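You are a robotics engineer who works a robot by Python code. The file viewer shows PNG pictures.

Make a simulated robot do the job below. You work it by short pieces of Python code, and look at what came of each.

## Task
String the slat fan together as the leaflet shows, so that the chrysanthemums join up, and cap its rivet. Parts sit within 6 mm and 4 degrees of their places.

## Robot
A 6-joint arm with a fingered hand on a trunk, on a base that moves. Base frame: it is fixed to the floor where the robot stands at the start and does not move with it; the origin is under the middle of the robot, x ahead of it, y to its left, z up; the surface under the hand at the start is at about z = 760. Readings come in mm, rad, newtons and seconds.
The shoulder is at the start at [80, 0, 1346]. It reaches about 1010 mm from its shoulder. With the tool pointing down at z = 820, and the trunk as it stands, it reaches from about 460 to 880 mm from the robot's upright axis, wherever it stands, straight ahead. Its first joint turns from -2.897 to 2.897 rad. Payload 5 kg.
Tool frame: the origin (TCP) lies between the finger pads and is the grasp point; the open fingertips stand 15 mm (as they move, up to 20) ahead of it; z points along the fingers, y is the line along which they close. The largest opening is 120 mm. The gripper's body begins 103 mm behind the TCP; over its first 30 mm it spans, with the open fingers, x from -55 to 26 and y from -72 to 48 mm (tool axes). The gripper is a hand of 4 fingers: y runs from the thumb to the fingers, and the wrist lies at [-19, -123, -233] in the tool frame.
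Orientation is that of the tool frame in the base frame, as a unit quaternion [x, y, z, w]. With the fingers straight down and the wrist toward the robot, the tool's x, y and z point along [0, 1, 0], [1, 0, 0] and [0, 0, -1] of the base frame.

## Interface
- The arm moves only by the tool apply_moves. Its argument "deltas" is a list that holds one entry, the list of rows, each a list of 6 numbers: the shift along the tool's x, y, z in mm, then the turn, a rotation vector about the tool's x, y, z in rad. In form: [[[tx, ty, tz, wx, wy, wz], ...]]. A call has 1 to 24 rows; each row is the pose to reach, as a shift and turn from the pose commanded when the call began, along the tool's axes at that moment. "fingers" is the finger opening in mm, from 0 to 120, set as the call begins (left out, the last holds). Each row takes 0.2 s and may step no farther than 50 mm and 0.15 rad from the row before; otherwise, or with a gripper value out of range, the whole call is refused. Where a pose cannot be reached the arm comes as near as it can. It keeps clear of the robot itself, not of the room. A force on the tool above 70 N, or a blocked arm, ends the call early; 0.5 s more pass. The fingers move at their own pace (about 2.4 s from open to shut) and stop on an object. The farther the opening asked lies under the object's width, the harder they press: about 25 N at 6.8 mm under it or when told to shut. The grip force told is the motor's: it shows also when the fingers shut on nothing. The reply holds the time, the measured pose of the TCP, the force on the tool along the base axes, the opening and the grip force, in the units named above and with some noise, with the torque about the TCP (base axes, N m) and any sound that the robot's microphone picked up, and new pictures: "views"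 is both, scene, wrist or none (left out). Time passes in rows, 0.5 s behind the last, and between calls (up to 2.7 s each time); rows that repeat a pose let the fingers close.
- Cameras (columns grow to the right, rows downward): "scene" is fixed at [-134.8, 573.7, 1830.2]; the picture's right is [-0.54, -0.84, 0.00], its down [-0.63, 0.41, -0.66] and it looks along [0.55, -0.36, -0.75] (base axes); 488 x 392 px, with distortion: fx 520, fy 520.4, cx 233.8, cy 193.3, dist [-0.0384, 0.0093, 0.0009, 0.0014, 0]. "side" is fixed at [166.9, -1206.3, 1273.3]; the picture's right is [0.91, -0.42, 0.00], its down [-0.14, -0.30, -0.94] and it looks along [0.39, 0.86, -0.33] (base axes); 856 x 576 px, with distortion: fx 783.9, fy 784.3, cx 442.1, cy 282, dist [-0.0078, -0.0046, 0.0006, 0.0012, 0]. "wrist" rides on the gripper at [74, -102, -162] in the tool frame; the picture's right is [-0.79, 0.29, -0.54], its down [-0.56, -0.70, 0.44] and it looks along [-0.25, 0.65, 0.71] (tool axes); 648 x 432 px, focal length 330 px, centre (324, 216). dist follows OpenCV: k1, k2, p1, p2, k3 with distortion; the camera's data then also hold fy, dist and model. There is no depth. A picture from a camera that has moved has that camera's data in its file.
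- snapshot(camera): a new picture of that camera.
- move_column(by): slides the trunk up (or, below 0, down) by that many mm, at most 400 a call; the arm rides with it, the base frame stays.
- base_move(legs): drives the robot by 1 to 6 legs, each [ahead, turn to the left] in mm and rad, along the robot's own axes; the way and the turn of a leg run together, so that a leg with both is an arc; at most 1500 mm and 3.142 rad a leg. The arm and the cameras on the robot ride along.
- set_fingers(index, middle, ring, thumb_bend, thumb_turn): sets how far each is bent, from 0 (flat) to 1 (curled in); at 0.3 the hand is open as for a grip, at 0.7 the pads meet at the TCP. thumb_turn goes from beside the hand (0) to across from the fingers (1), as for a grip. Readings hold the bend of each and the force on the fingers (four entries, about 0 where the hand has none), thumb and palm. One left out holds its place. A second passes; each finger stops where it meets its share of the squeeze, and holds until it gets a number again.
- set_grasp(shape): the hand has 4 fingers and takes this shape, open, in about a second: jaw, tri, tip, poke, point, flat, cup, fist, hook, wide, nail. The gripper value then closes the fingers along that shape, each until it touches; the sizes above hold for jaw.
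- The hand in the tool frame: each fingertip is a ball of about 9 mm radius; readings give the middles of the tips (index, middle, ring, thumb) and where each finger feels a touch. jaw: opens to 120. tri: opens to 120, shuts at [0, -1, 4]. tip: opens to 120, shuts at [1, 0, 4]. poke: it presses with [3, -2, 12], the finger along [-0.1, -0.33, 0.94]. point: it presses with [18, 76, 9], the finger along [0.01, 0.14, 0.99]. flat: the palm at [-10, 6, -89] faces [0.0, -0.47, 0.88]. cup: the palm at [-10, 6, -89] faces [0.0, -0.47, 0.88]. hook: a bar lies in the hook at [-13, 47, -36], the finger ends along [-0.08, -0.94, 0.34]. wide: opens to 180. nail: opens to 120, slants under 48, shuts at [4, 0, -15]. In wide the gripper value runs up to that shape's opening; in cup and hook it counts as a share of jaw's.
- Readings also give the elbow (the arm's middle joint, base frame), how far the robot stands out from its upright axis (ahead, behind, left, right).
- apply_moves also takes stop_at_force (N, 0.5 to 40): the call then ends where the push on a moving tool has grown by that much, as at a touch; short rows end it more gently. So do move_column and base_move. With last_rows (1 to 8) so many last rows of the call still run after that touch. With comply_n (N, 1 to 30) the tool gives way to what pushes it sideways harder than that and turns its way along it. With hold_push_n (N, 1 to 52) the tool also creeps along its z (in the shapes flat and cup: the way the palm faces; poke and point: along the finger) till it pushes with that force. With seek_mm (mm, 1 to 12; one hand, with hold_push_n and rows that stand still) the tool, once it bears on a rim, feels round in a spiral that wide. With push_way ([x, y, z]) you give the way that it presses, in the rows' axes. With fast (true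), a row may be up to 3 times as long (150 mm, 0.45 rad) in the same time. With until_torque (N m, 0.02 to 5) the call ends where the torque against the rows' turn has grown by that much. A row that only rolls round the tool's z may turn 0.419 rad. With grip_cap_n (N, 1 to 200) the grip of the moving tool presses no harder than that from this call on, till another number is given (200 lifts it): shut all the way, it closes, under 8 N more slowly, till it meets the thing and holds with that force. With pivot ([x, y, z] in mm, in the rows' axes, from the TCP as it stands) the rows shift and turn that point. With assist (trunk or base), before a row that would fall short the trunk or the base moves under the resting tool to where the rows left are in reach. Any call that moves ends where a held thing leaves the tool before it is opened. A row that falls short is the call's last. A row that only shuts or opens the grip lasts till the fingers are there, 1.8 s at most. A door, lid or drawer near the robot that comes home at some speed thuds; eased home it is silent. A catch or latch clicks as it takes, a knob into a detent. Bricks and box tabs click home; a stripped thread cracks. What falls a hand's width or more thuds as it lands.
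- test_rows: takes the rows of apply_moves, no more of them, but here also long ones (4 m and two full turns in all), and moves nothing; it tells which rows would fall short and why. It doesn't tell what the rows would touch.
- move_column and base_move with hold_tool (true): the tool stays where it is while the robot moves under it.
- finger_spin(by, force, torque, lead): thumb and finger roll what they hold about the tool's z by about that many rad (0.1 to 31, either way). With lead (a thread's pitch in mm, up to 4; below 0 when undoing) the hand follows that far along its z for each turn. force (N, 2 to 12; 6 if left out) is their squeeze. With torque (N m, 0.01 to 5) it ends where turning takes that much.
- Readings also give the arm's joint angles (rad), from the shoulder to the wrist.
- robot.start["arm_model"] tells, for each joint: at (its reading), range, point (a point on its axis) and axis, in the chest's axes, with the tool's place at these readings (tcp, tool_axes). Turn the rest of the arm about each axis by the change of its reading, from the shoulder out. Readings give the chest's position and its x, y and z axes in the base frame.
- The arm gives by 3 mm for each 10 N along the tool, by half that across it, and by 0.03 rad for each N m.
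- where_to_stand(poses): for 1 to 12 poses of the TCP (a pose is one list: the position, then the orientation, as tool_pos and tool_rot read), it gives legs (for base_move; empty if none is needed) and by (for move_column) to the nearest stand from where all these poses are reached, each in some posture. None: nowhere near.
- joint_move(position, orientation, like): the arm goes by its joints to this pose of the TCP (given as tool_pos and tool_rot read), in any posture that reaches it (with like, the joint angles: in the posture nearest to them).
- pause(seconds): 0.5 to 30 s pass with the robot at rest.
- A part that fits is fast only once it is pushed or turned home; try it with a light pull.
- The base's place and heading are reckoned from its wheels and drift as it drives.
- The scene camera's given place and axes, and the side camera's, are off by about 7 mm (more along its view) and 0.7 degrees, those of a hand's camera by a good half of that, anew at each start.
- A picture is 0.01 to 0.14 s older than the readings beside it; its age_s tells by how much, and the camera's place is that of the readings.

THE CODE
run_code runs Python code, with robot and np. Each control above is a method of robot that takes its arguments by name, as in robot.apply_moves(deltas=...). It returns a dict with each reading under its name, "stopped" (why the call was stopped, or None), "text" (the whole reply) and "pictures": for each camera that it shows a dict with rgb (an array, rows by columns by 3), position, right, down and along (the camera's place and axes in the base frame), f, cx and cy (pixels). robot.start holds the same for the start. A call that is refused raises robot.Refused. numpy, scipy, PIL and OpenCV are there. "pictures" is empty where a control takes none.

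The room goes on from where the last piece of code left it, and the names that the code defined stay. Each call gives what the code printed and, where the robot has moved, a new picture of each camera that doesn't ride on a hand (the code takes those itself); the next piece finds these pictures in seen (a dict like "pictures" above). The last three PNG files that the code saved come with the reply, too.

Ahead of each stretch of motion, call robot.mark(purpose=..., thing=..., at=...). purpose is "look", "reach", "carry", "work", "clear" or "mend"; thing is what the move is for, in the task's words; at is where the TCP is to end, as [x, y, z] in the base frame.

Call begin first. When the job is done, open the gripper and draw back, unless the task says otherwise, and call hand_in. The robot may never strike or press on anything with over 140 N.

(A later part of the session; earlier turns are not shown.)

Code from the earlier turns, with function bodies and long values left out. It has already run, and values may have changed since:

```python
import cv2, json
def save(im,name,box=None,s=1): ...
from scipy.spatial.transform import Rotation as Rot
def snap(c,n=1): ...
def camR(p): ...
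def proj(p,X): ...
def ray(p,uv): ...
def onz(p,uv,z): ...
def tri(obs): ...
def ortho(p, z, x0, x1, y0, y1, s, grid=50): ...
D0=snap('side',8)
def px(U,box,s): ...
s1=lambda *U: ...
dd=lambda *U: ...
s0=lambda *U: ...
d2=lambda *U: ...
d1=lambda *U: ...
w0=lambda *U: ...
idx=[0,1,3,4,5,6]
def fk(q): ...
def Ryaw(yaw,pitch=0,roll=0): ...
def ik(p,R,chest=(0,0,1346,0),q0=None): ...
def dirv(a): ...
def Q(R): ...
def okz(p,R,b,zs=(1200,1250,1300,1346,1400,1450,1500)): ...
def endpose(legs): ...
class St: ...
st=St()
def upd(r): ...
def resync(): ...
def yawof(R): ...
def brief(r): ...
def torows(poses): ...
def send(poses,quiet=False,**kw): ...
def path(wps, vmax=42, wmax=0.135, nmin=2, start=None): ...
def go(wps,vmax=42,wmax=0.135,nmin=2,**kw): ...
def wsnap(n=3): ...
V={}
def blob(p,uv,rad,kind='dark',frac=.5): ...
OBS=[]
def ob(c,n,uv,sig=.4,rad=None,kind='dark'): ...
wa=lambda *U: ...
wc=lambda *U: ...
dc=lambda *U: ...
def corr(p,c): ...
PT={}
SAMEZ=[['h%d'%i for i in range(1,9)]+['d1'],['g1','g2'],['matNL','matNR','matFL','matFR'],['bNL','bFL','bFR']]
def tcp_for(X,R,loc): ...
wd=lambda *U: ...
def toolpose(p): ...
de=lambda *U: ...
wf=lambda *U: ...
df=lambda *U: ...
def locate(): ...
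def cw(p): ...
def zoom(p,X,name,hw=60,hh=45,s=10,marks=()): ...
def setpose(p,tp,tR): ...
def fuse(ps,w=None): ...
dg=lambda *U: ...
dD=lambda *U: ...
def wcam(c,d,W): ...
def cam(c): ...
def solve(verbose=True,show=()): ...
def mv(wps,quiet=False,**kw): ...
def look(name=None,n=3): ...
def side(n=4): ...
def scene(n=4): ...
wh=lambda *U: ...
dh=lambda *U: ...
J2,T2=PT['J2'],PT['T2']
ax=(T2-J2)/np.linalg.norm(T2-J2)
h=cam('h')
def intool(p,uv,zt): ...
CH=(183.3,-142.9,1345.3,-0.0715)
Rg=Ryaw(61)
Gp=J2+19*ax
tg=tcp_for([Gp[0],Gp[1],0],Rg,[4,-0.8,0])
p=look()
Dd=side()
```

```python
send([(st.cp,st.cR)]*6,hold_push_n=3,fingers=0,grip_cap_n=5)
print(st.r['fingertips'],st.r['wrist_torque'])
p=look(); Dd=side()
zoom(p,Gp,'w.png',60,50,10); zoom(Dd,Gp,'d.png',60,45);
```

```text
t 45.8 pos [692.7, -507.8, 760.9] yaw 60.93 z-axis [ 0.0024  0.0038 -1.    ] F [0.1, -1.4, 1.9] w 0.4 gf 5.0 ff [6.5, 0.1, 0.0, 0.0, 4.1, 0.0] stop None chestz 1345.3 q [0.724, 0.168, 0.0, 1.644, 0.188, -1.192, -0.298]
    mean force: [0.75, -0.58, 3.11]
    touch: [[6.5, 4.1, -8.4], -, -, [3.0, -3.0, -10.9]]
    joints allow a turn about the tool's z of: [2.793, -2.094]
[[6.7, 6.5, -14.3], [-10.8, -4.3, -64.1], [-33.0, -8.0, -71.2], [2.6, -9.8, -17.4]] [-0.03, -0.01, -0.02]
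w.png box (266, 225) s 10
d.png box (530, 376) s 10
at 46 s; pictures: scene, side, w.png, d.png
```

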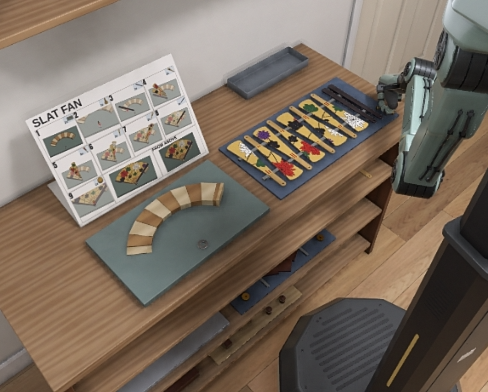

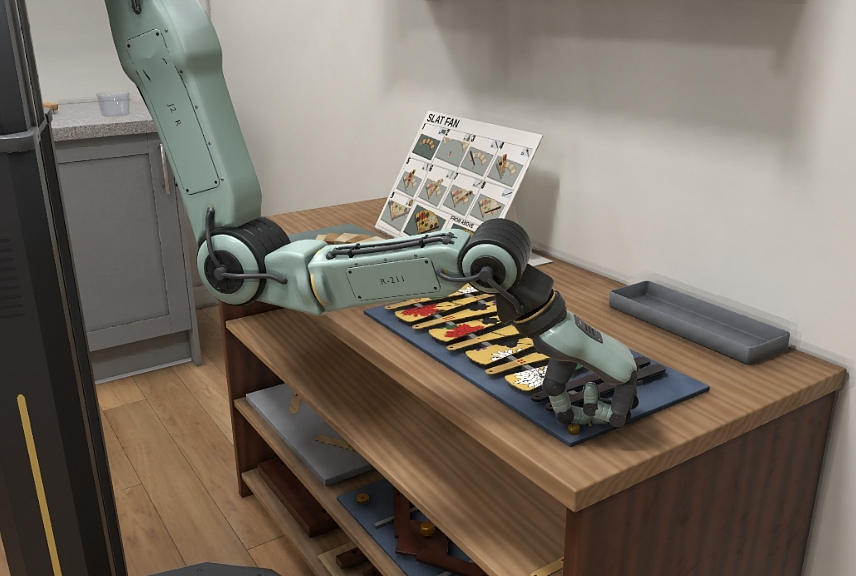

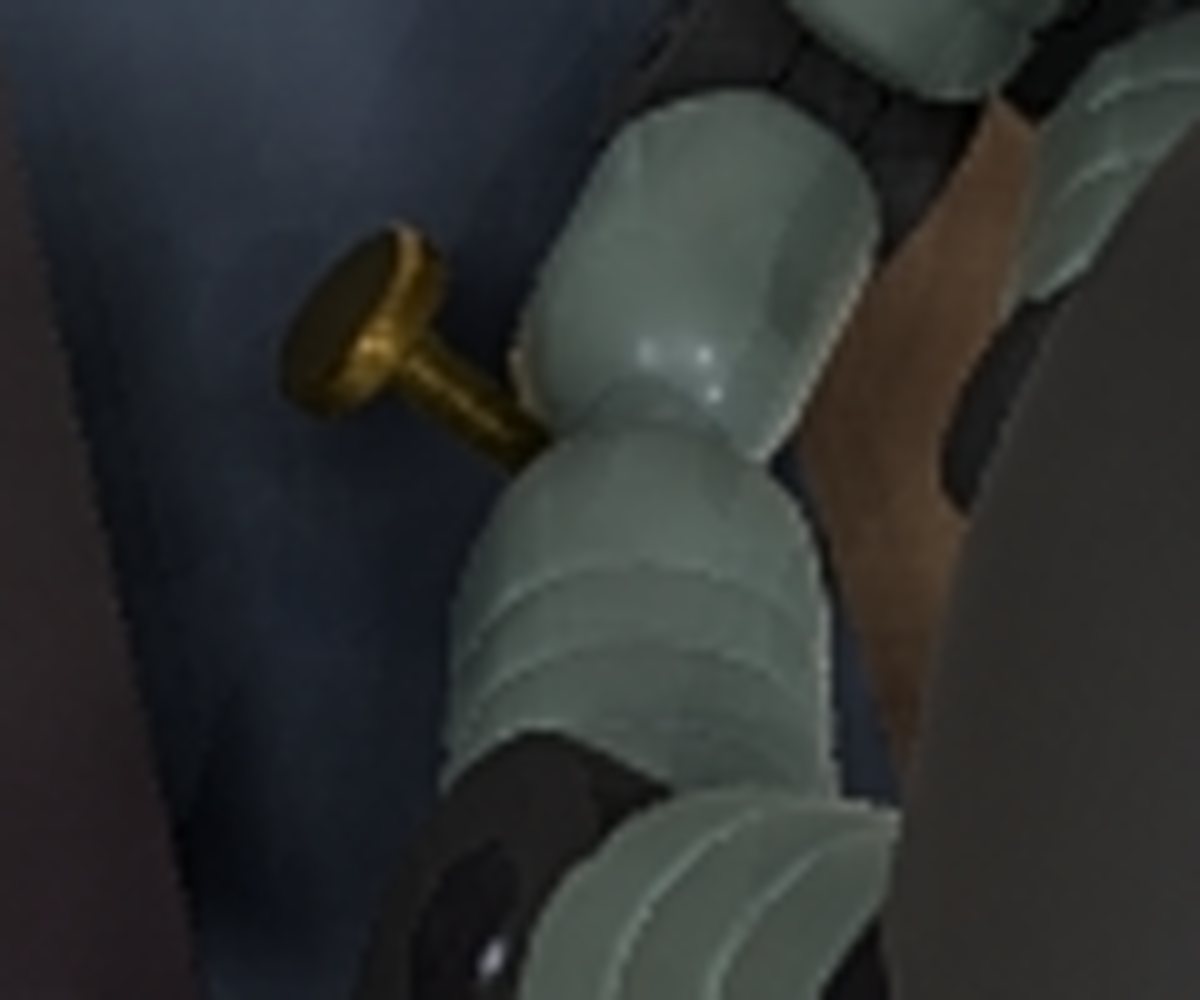

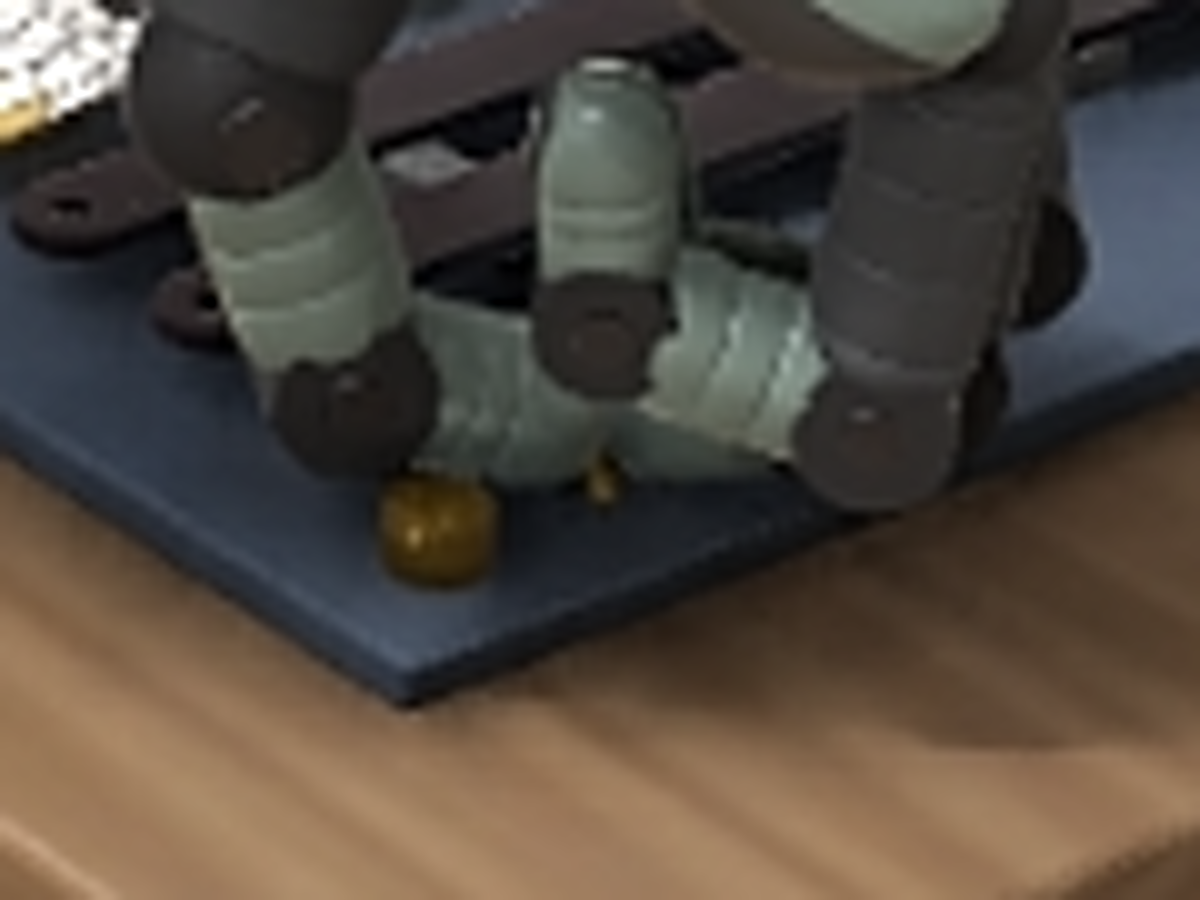

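```python
st.cp=np.array([692.7,-507.3,761.]); st.cR=Ryaw(61)
robot.mark(purpose='carry',thing='rivet',at=[692.7,-507.3,800])
send([(st.cp+[0,0,z],st.cR) for z in (3,9,17,25,33,39)])
print(st.r['fingertips'])
p=look('i'); Dd=side()
zoom(p,st.cp+[0,0,8],'w.png',60,50,10); zoom(Dd,st.cp+[0,0,8],'d.png',60,45);
```

```text
t 47.4 pos [692.9, -507.6, 800.8] yaw 60.93 z-axis [ 7.0e-04  2.7e-03 -1.0e+00] F [-0.1, 0.4, 1.2] w 0.4 gf 4.5 ff [3.1, 0.1, 0.0, 0.0, 3.3, 0.1] stop None chestz 1345.3 q [0.723, 0.185, 0.0, 1.738, 0.18, -1.302, -0.278]
    touch: [[2.2, 0.2, -9.6], -, -, [3.7, -2.4, -10.0]]
    joints allow a turn about the tool's z of: [2.094, -2.793]
[[6.7, 6.5, -14.3], [-10.9, -3.3, -67.2], [-33.3, -6.3, -76.0], [2.6, -9.4, -16.8]]
w.png box (270, 229) s 10
d.png box (533, 352) s 10
at 47 s; pictures: scene, side, w.png, d.png
```

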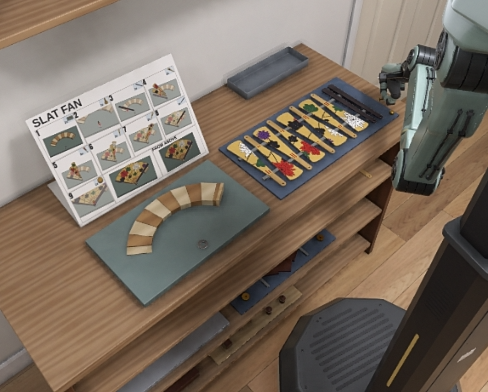

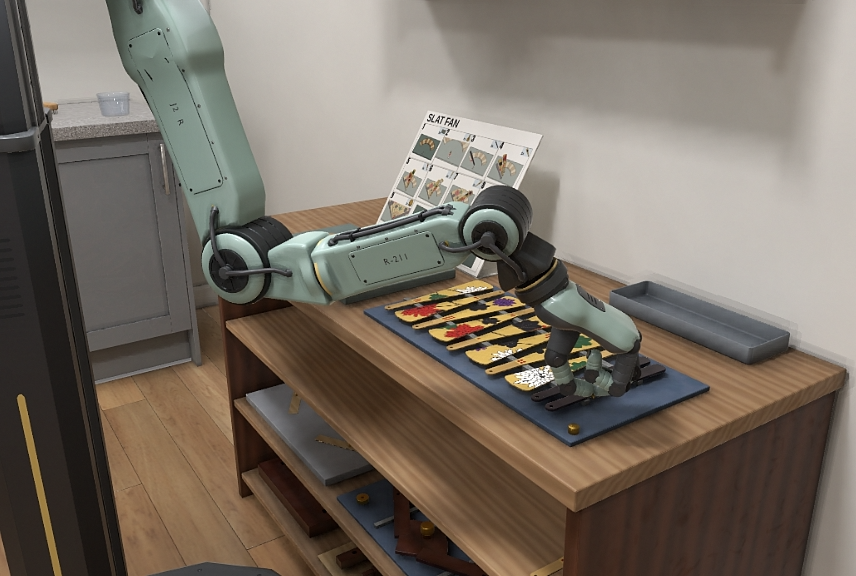

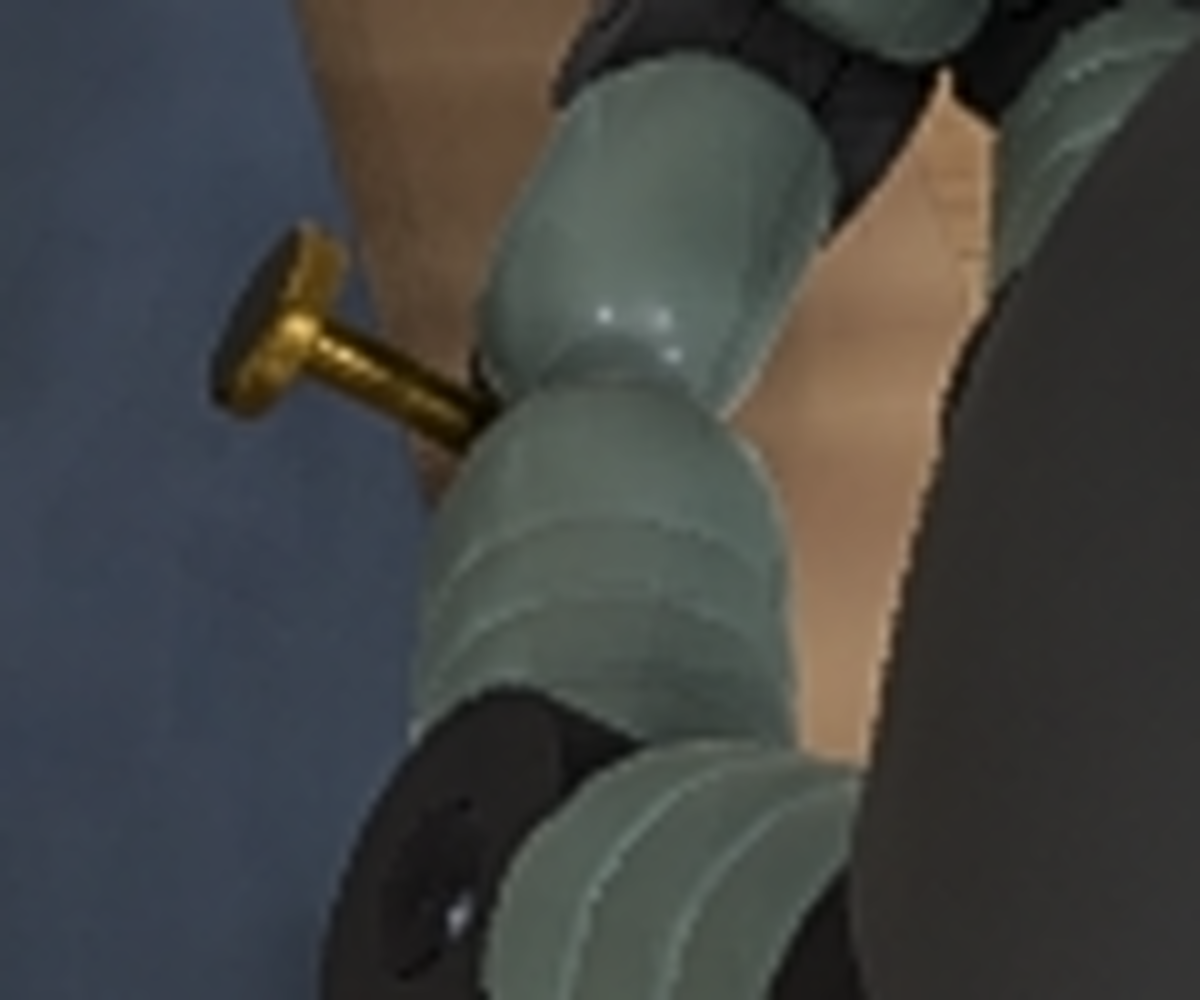

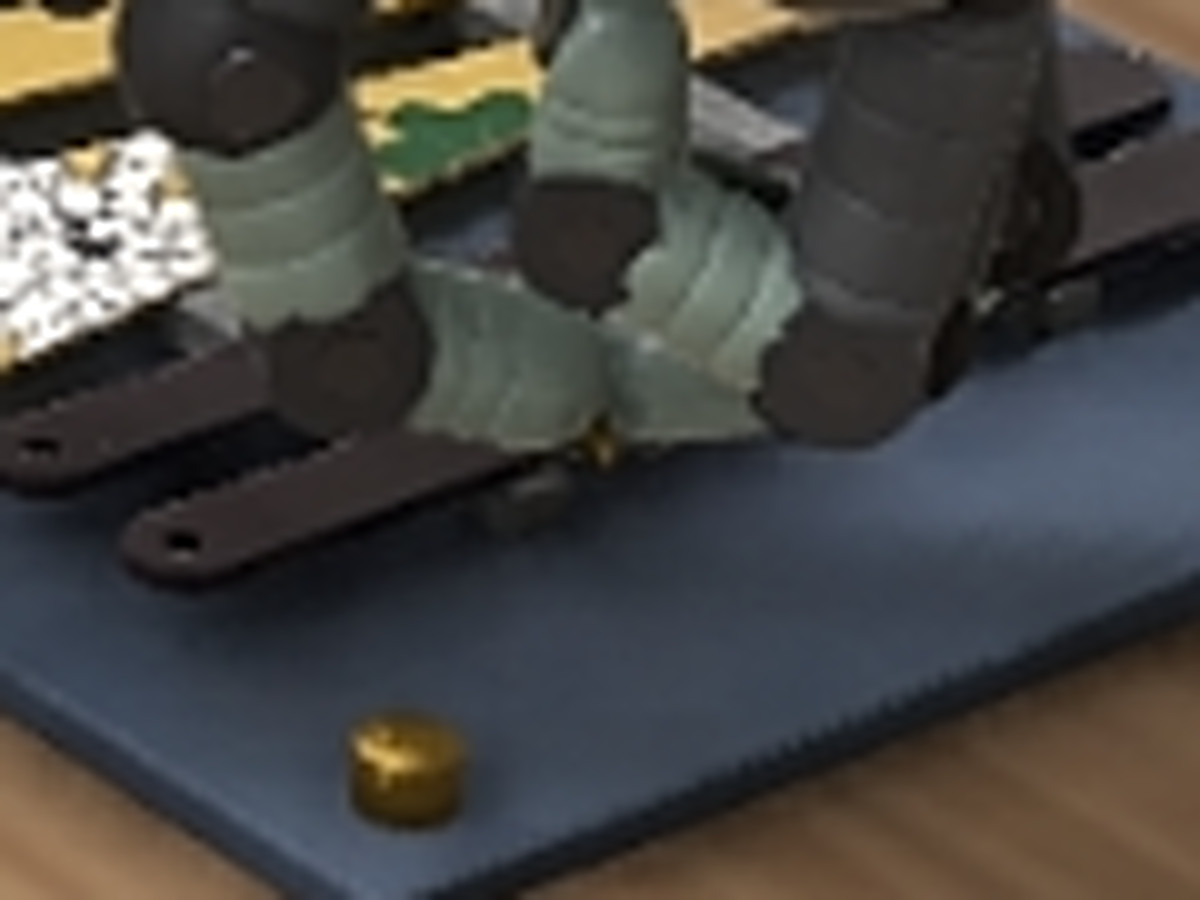

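```python
CHs=lambda: (st.r['chest position'][0],st.r['chest position'][1],st.r['chest position'][2],-0.0715)
def qnow(): return np.array(st.r['joint angles'])[idx]
def check(ps,ch=None,verbose=False):
    ch=ch or CHs(); q=qnow(); out=[]
    for p,R in ps:
        q,e=ik(p,R,ch,q0=q); out.append(np.r_[q,e])
    out=np.array(out)
    if verbose: print(out.round(2))
    print('max err %.1f'%out[:,6].max(),'qmin',out[:,:6].min(0).round(2),'qmax',out[:,:6].max(0).round(2)); return out
wps=[([688,-440,845],Ryaw(66)),([640,-150,865],Ryaw(100)),([595,120,875],Ryaw(135))]
check(path(wps))
robot.mark(purpose='carry',thing='rivet',at=[595,120,875])
mv(wps)
p=look('j'); Dd=side(); Sj=scene()
save(p['rgb'],'w0.png',None,2)
zoom(p,PT['ring'],'w.png',40,30,14,[PT['ring']]); zoom(p,st.cp+[0,0,8],'w2.png',60,50,7);
```

```text
max err 0.0 qmin [-0.65 -0.21  1.79  0.13 -1.57 -0.32] qmax [ 0.71  0.17  2.38  0.23 -1.34 -0.17]
t 51.4 pos [595.7, 120.4, 875.0] yaw 134.72 z-axis [-1.8e-03  8.0e-04 -1.0e+00] F [0.6, 0.8, 0.5] w 0.4 gf 5.1 ff [4.3, 0.0, 0.1, 0.1, 3.9, 0.1] stop None chestz 1345.3 q [-0.648, -0.066, 0.0, 2.274, 0.122, -1.573, -0.164]
    touch: [[3.1, 0.1, -8.0], -, -, [1.9, -2.5, -9.9]]
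    joints allow a turn about the tool's z of: [1.222, -1.047]
   cmd [595. 120. 875.] read-cmd [0.7 0.4 0. ]
w.png box (119, 166) s 14
w2.png box (270, 230) s 7
at 51 s; pictures: scene, side, w0.png, w.png, w2.png
```

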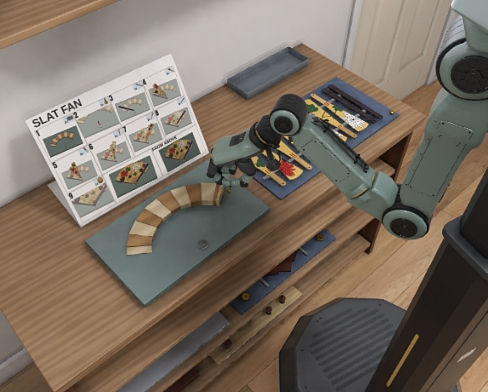

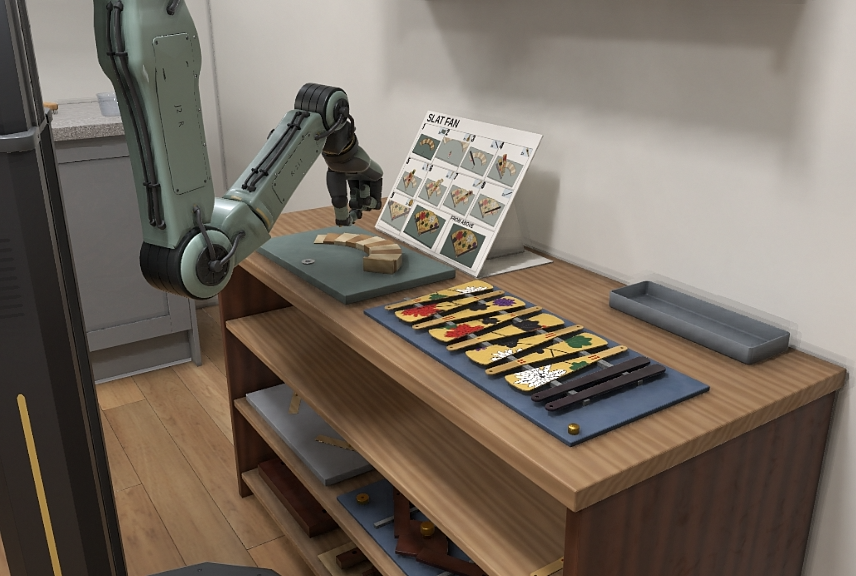

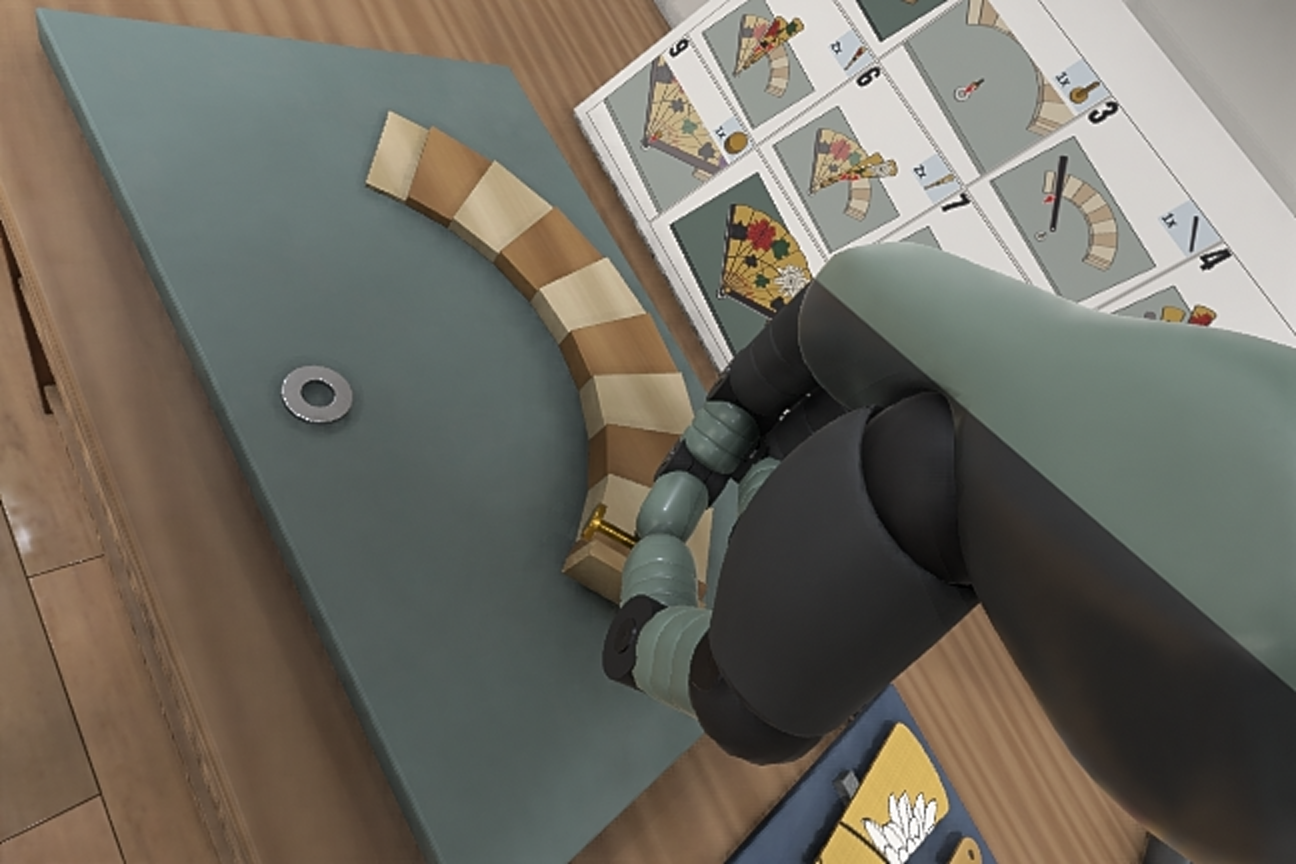

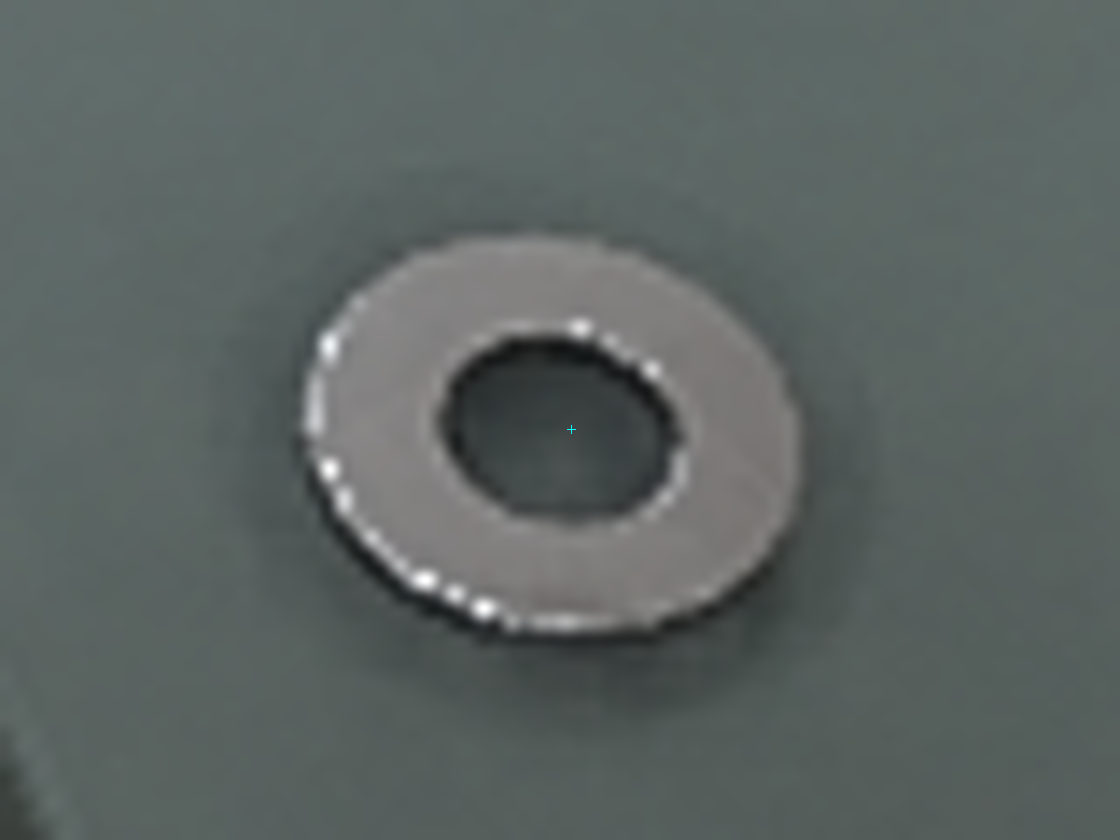

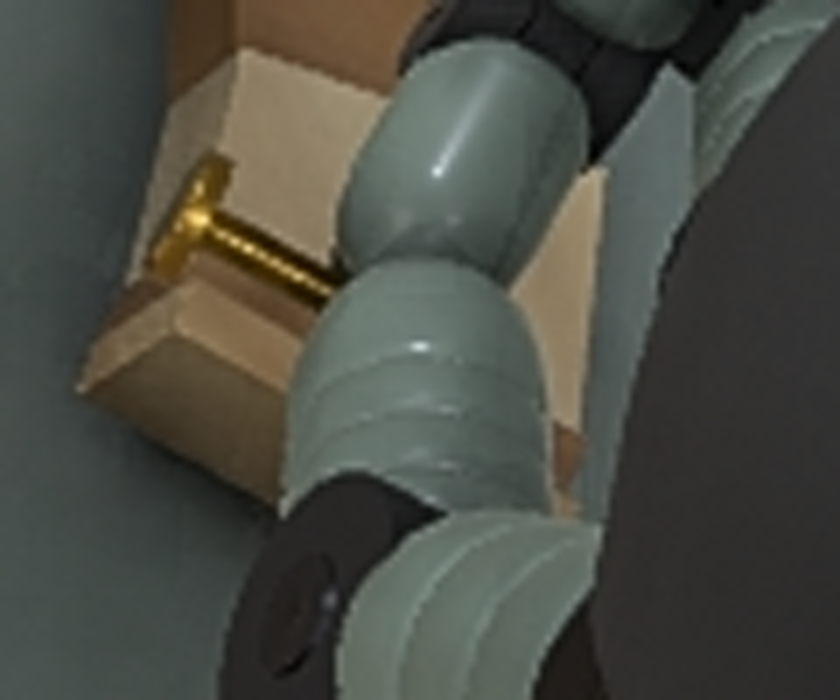

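```python
pj=p
save(pj['rgb'],'w.png',(170,40,370,310),5)
# leaflet, rectified
def leaf(pp,s=3.2):
    O=PT['lBL']; U=PT['lBR']-O; Wd=np.linalg.norm(U); U=U/Wd; Vv=PT['lTR']-PT['lBR']; Hh=np.linalg.norm(Vv); Vv=Vv/Hh
    a,b=np.meshgrid(np.arange(0,Wd,1/s),np.arange(Hh,0,-1/s)); uv=proj(pp,O+a[...,None]*U+b[...,None]*Vv).astype(np.float32)
    return cv2.remap(pp['rgb'],uv[...,0],uv[...,1],cv2.INTER_CUBIC)
save(leaf(cam('j')),'l1.png'); save(leaf(cam('a')),'l2.png')
```

```text
at 51 s; pictures: w.png, l1.png, l2.png
```

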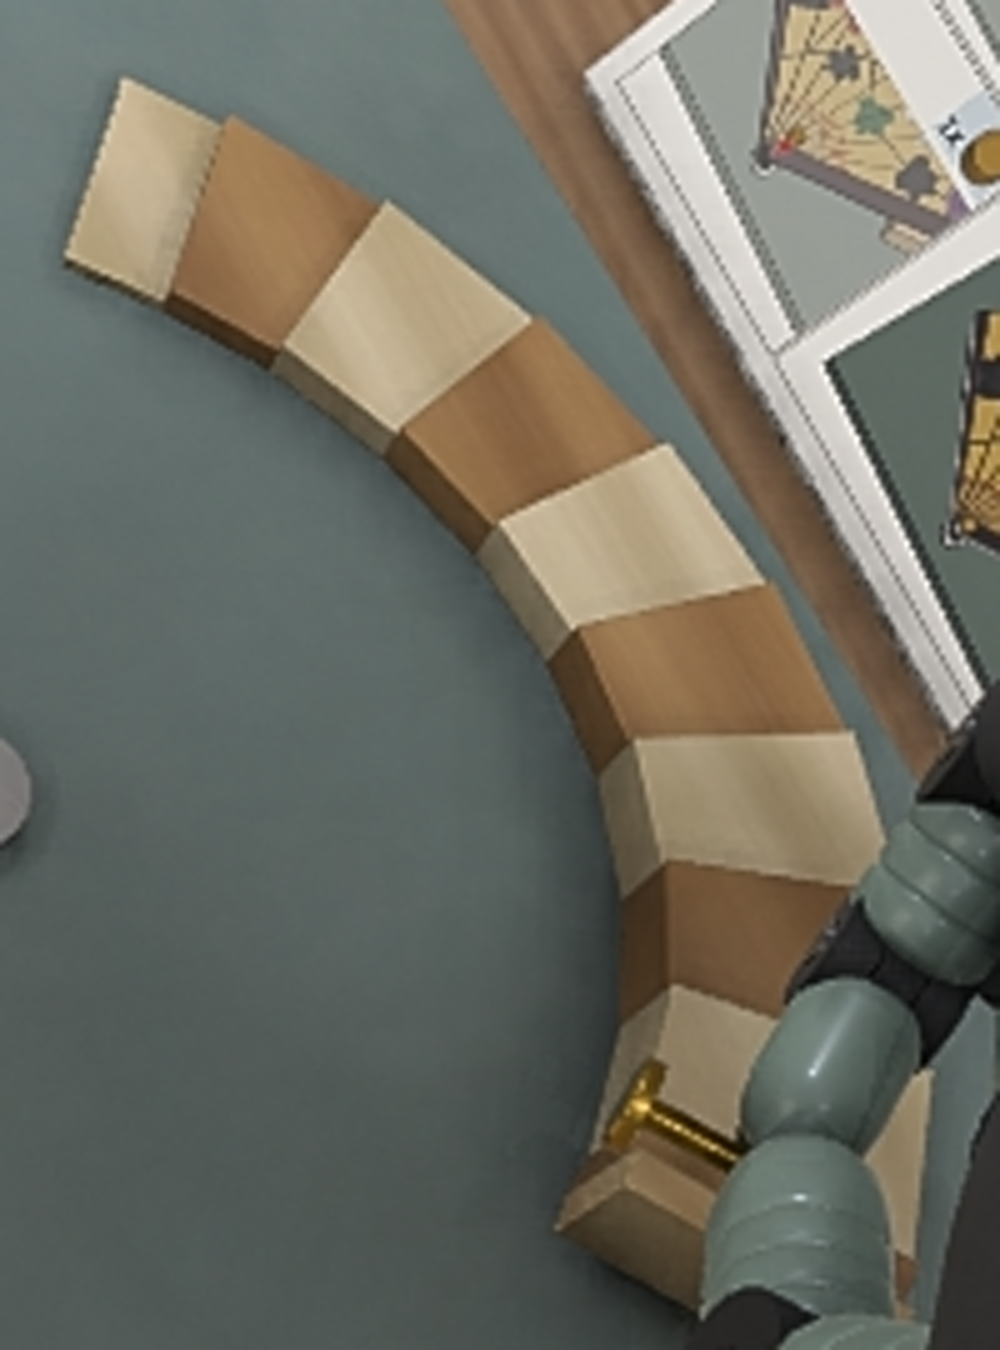

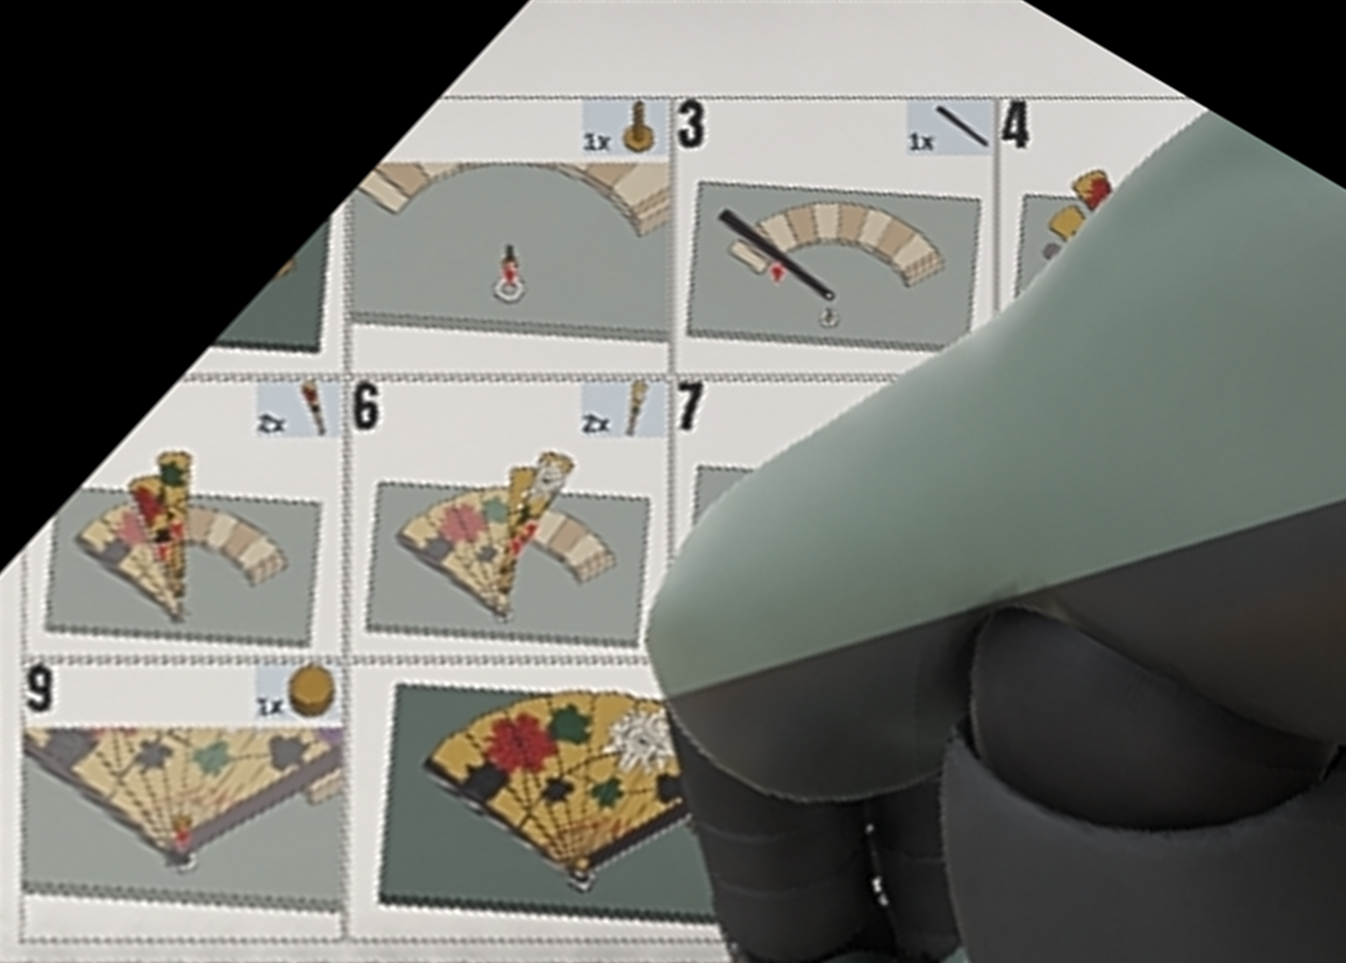

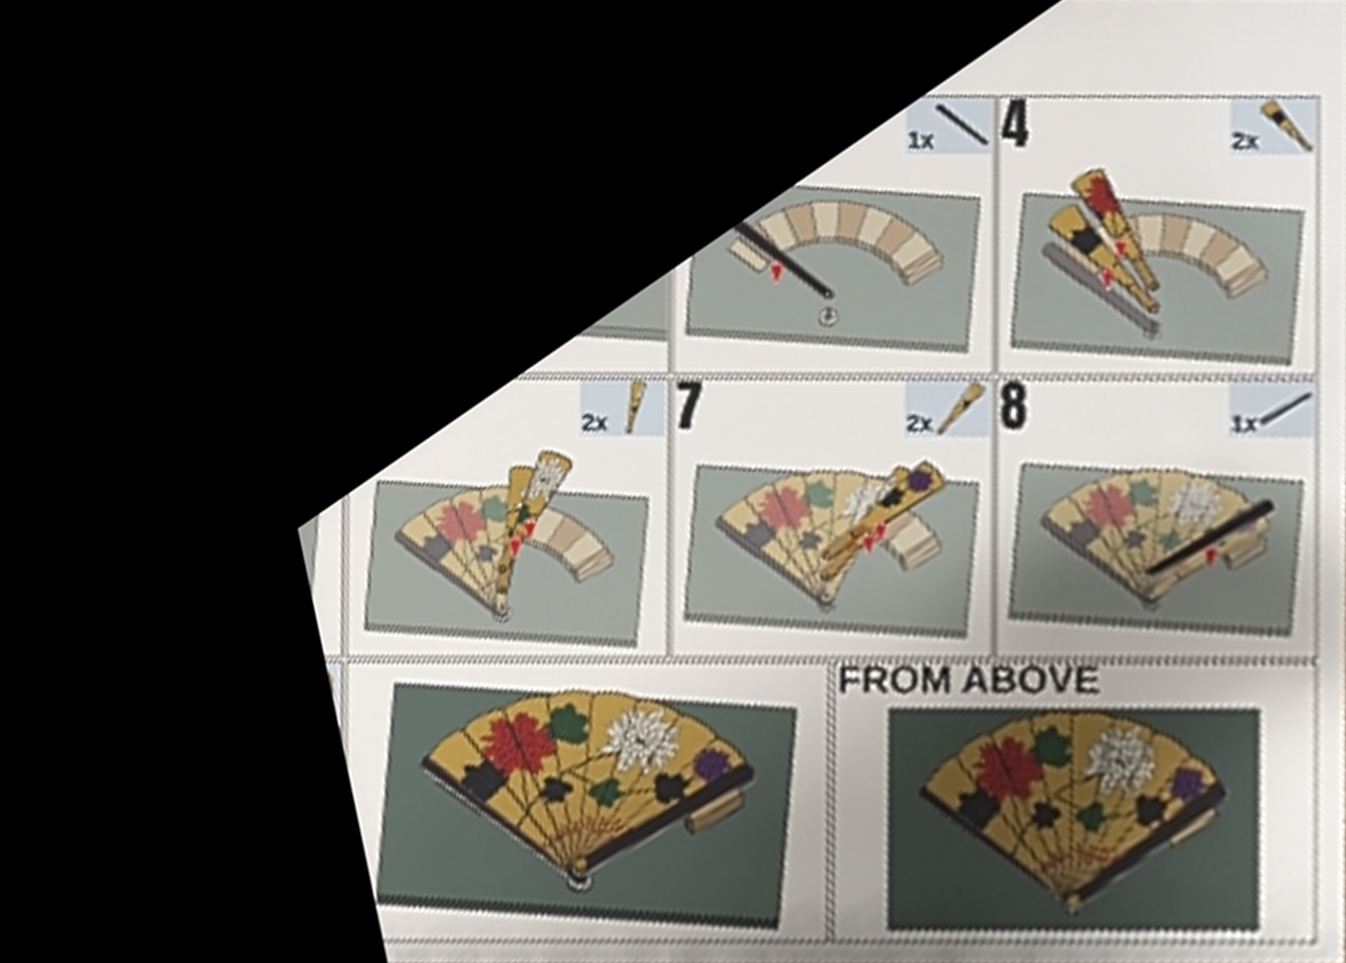

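```python
wj=lambda *U:px(U,(170,40),5)
jo={0:(122,77),1:(231,114),2:(387,199),3:(538,316),4:(667,444),5:(768,583),6:(852,731)}
ji={0:(66,258),1:(170,294),2:(284,345),3:(403,430),4:(499,521),5:(579,627),6:(636,739),7:(668,861),8:(673,985)}
so={0:(585,1077),1:(585,1031),2:(597,968),3:(633,902),4:(674,843),5:(738,795),6:(802,753),7:(881,730),8:(955,712)}
si={0:(710,1057),1:(712,1022),2:(716,980),3:(733,935),4:(765,894),5:(805,861),6:(851,828),7:(902,812),8:(957,802)}
OBS[:]=[o for o in OBS if o[1]!='ring']
for k in jo: ob('j','so%d'%k,wj(*jo[k]),.4)
for k in ji: ob('j','si%d'%k,wj(*ji[k]),.4)
for k in so: ob('S','so%d'%k,s0(*so[k]),.7); ob('S','si%d'%k,s0(*si[k]),.7)
for k in range(9): SAMEZ.append(['so%d'%k,'si%d'%k])
ob('j','ring',px((556,429),(119,166),14),.25); ob('S','ring',s0(964,1020),.5); ob('D','ring',d2(409,308),.5)
ob('j','bNL',w0(39,10),.6); ob('j','bFL',w0(509,66),.6); ob('j','lBL',w0(574,110),1.0); ob('j','matFL',w0(893,685),.7)
save(V['a']['rgb'],'w.png',(0,190,200,420),6)
save(Sj['rgb'],'s.png',(115,170,235,265),11)
save(D0['rgb'],'d.png',(295,220,415,285),11)
```

```text
at 51 s; pictures: w.png, s.png, d.png
```

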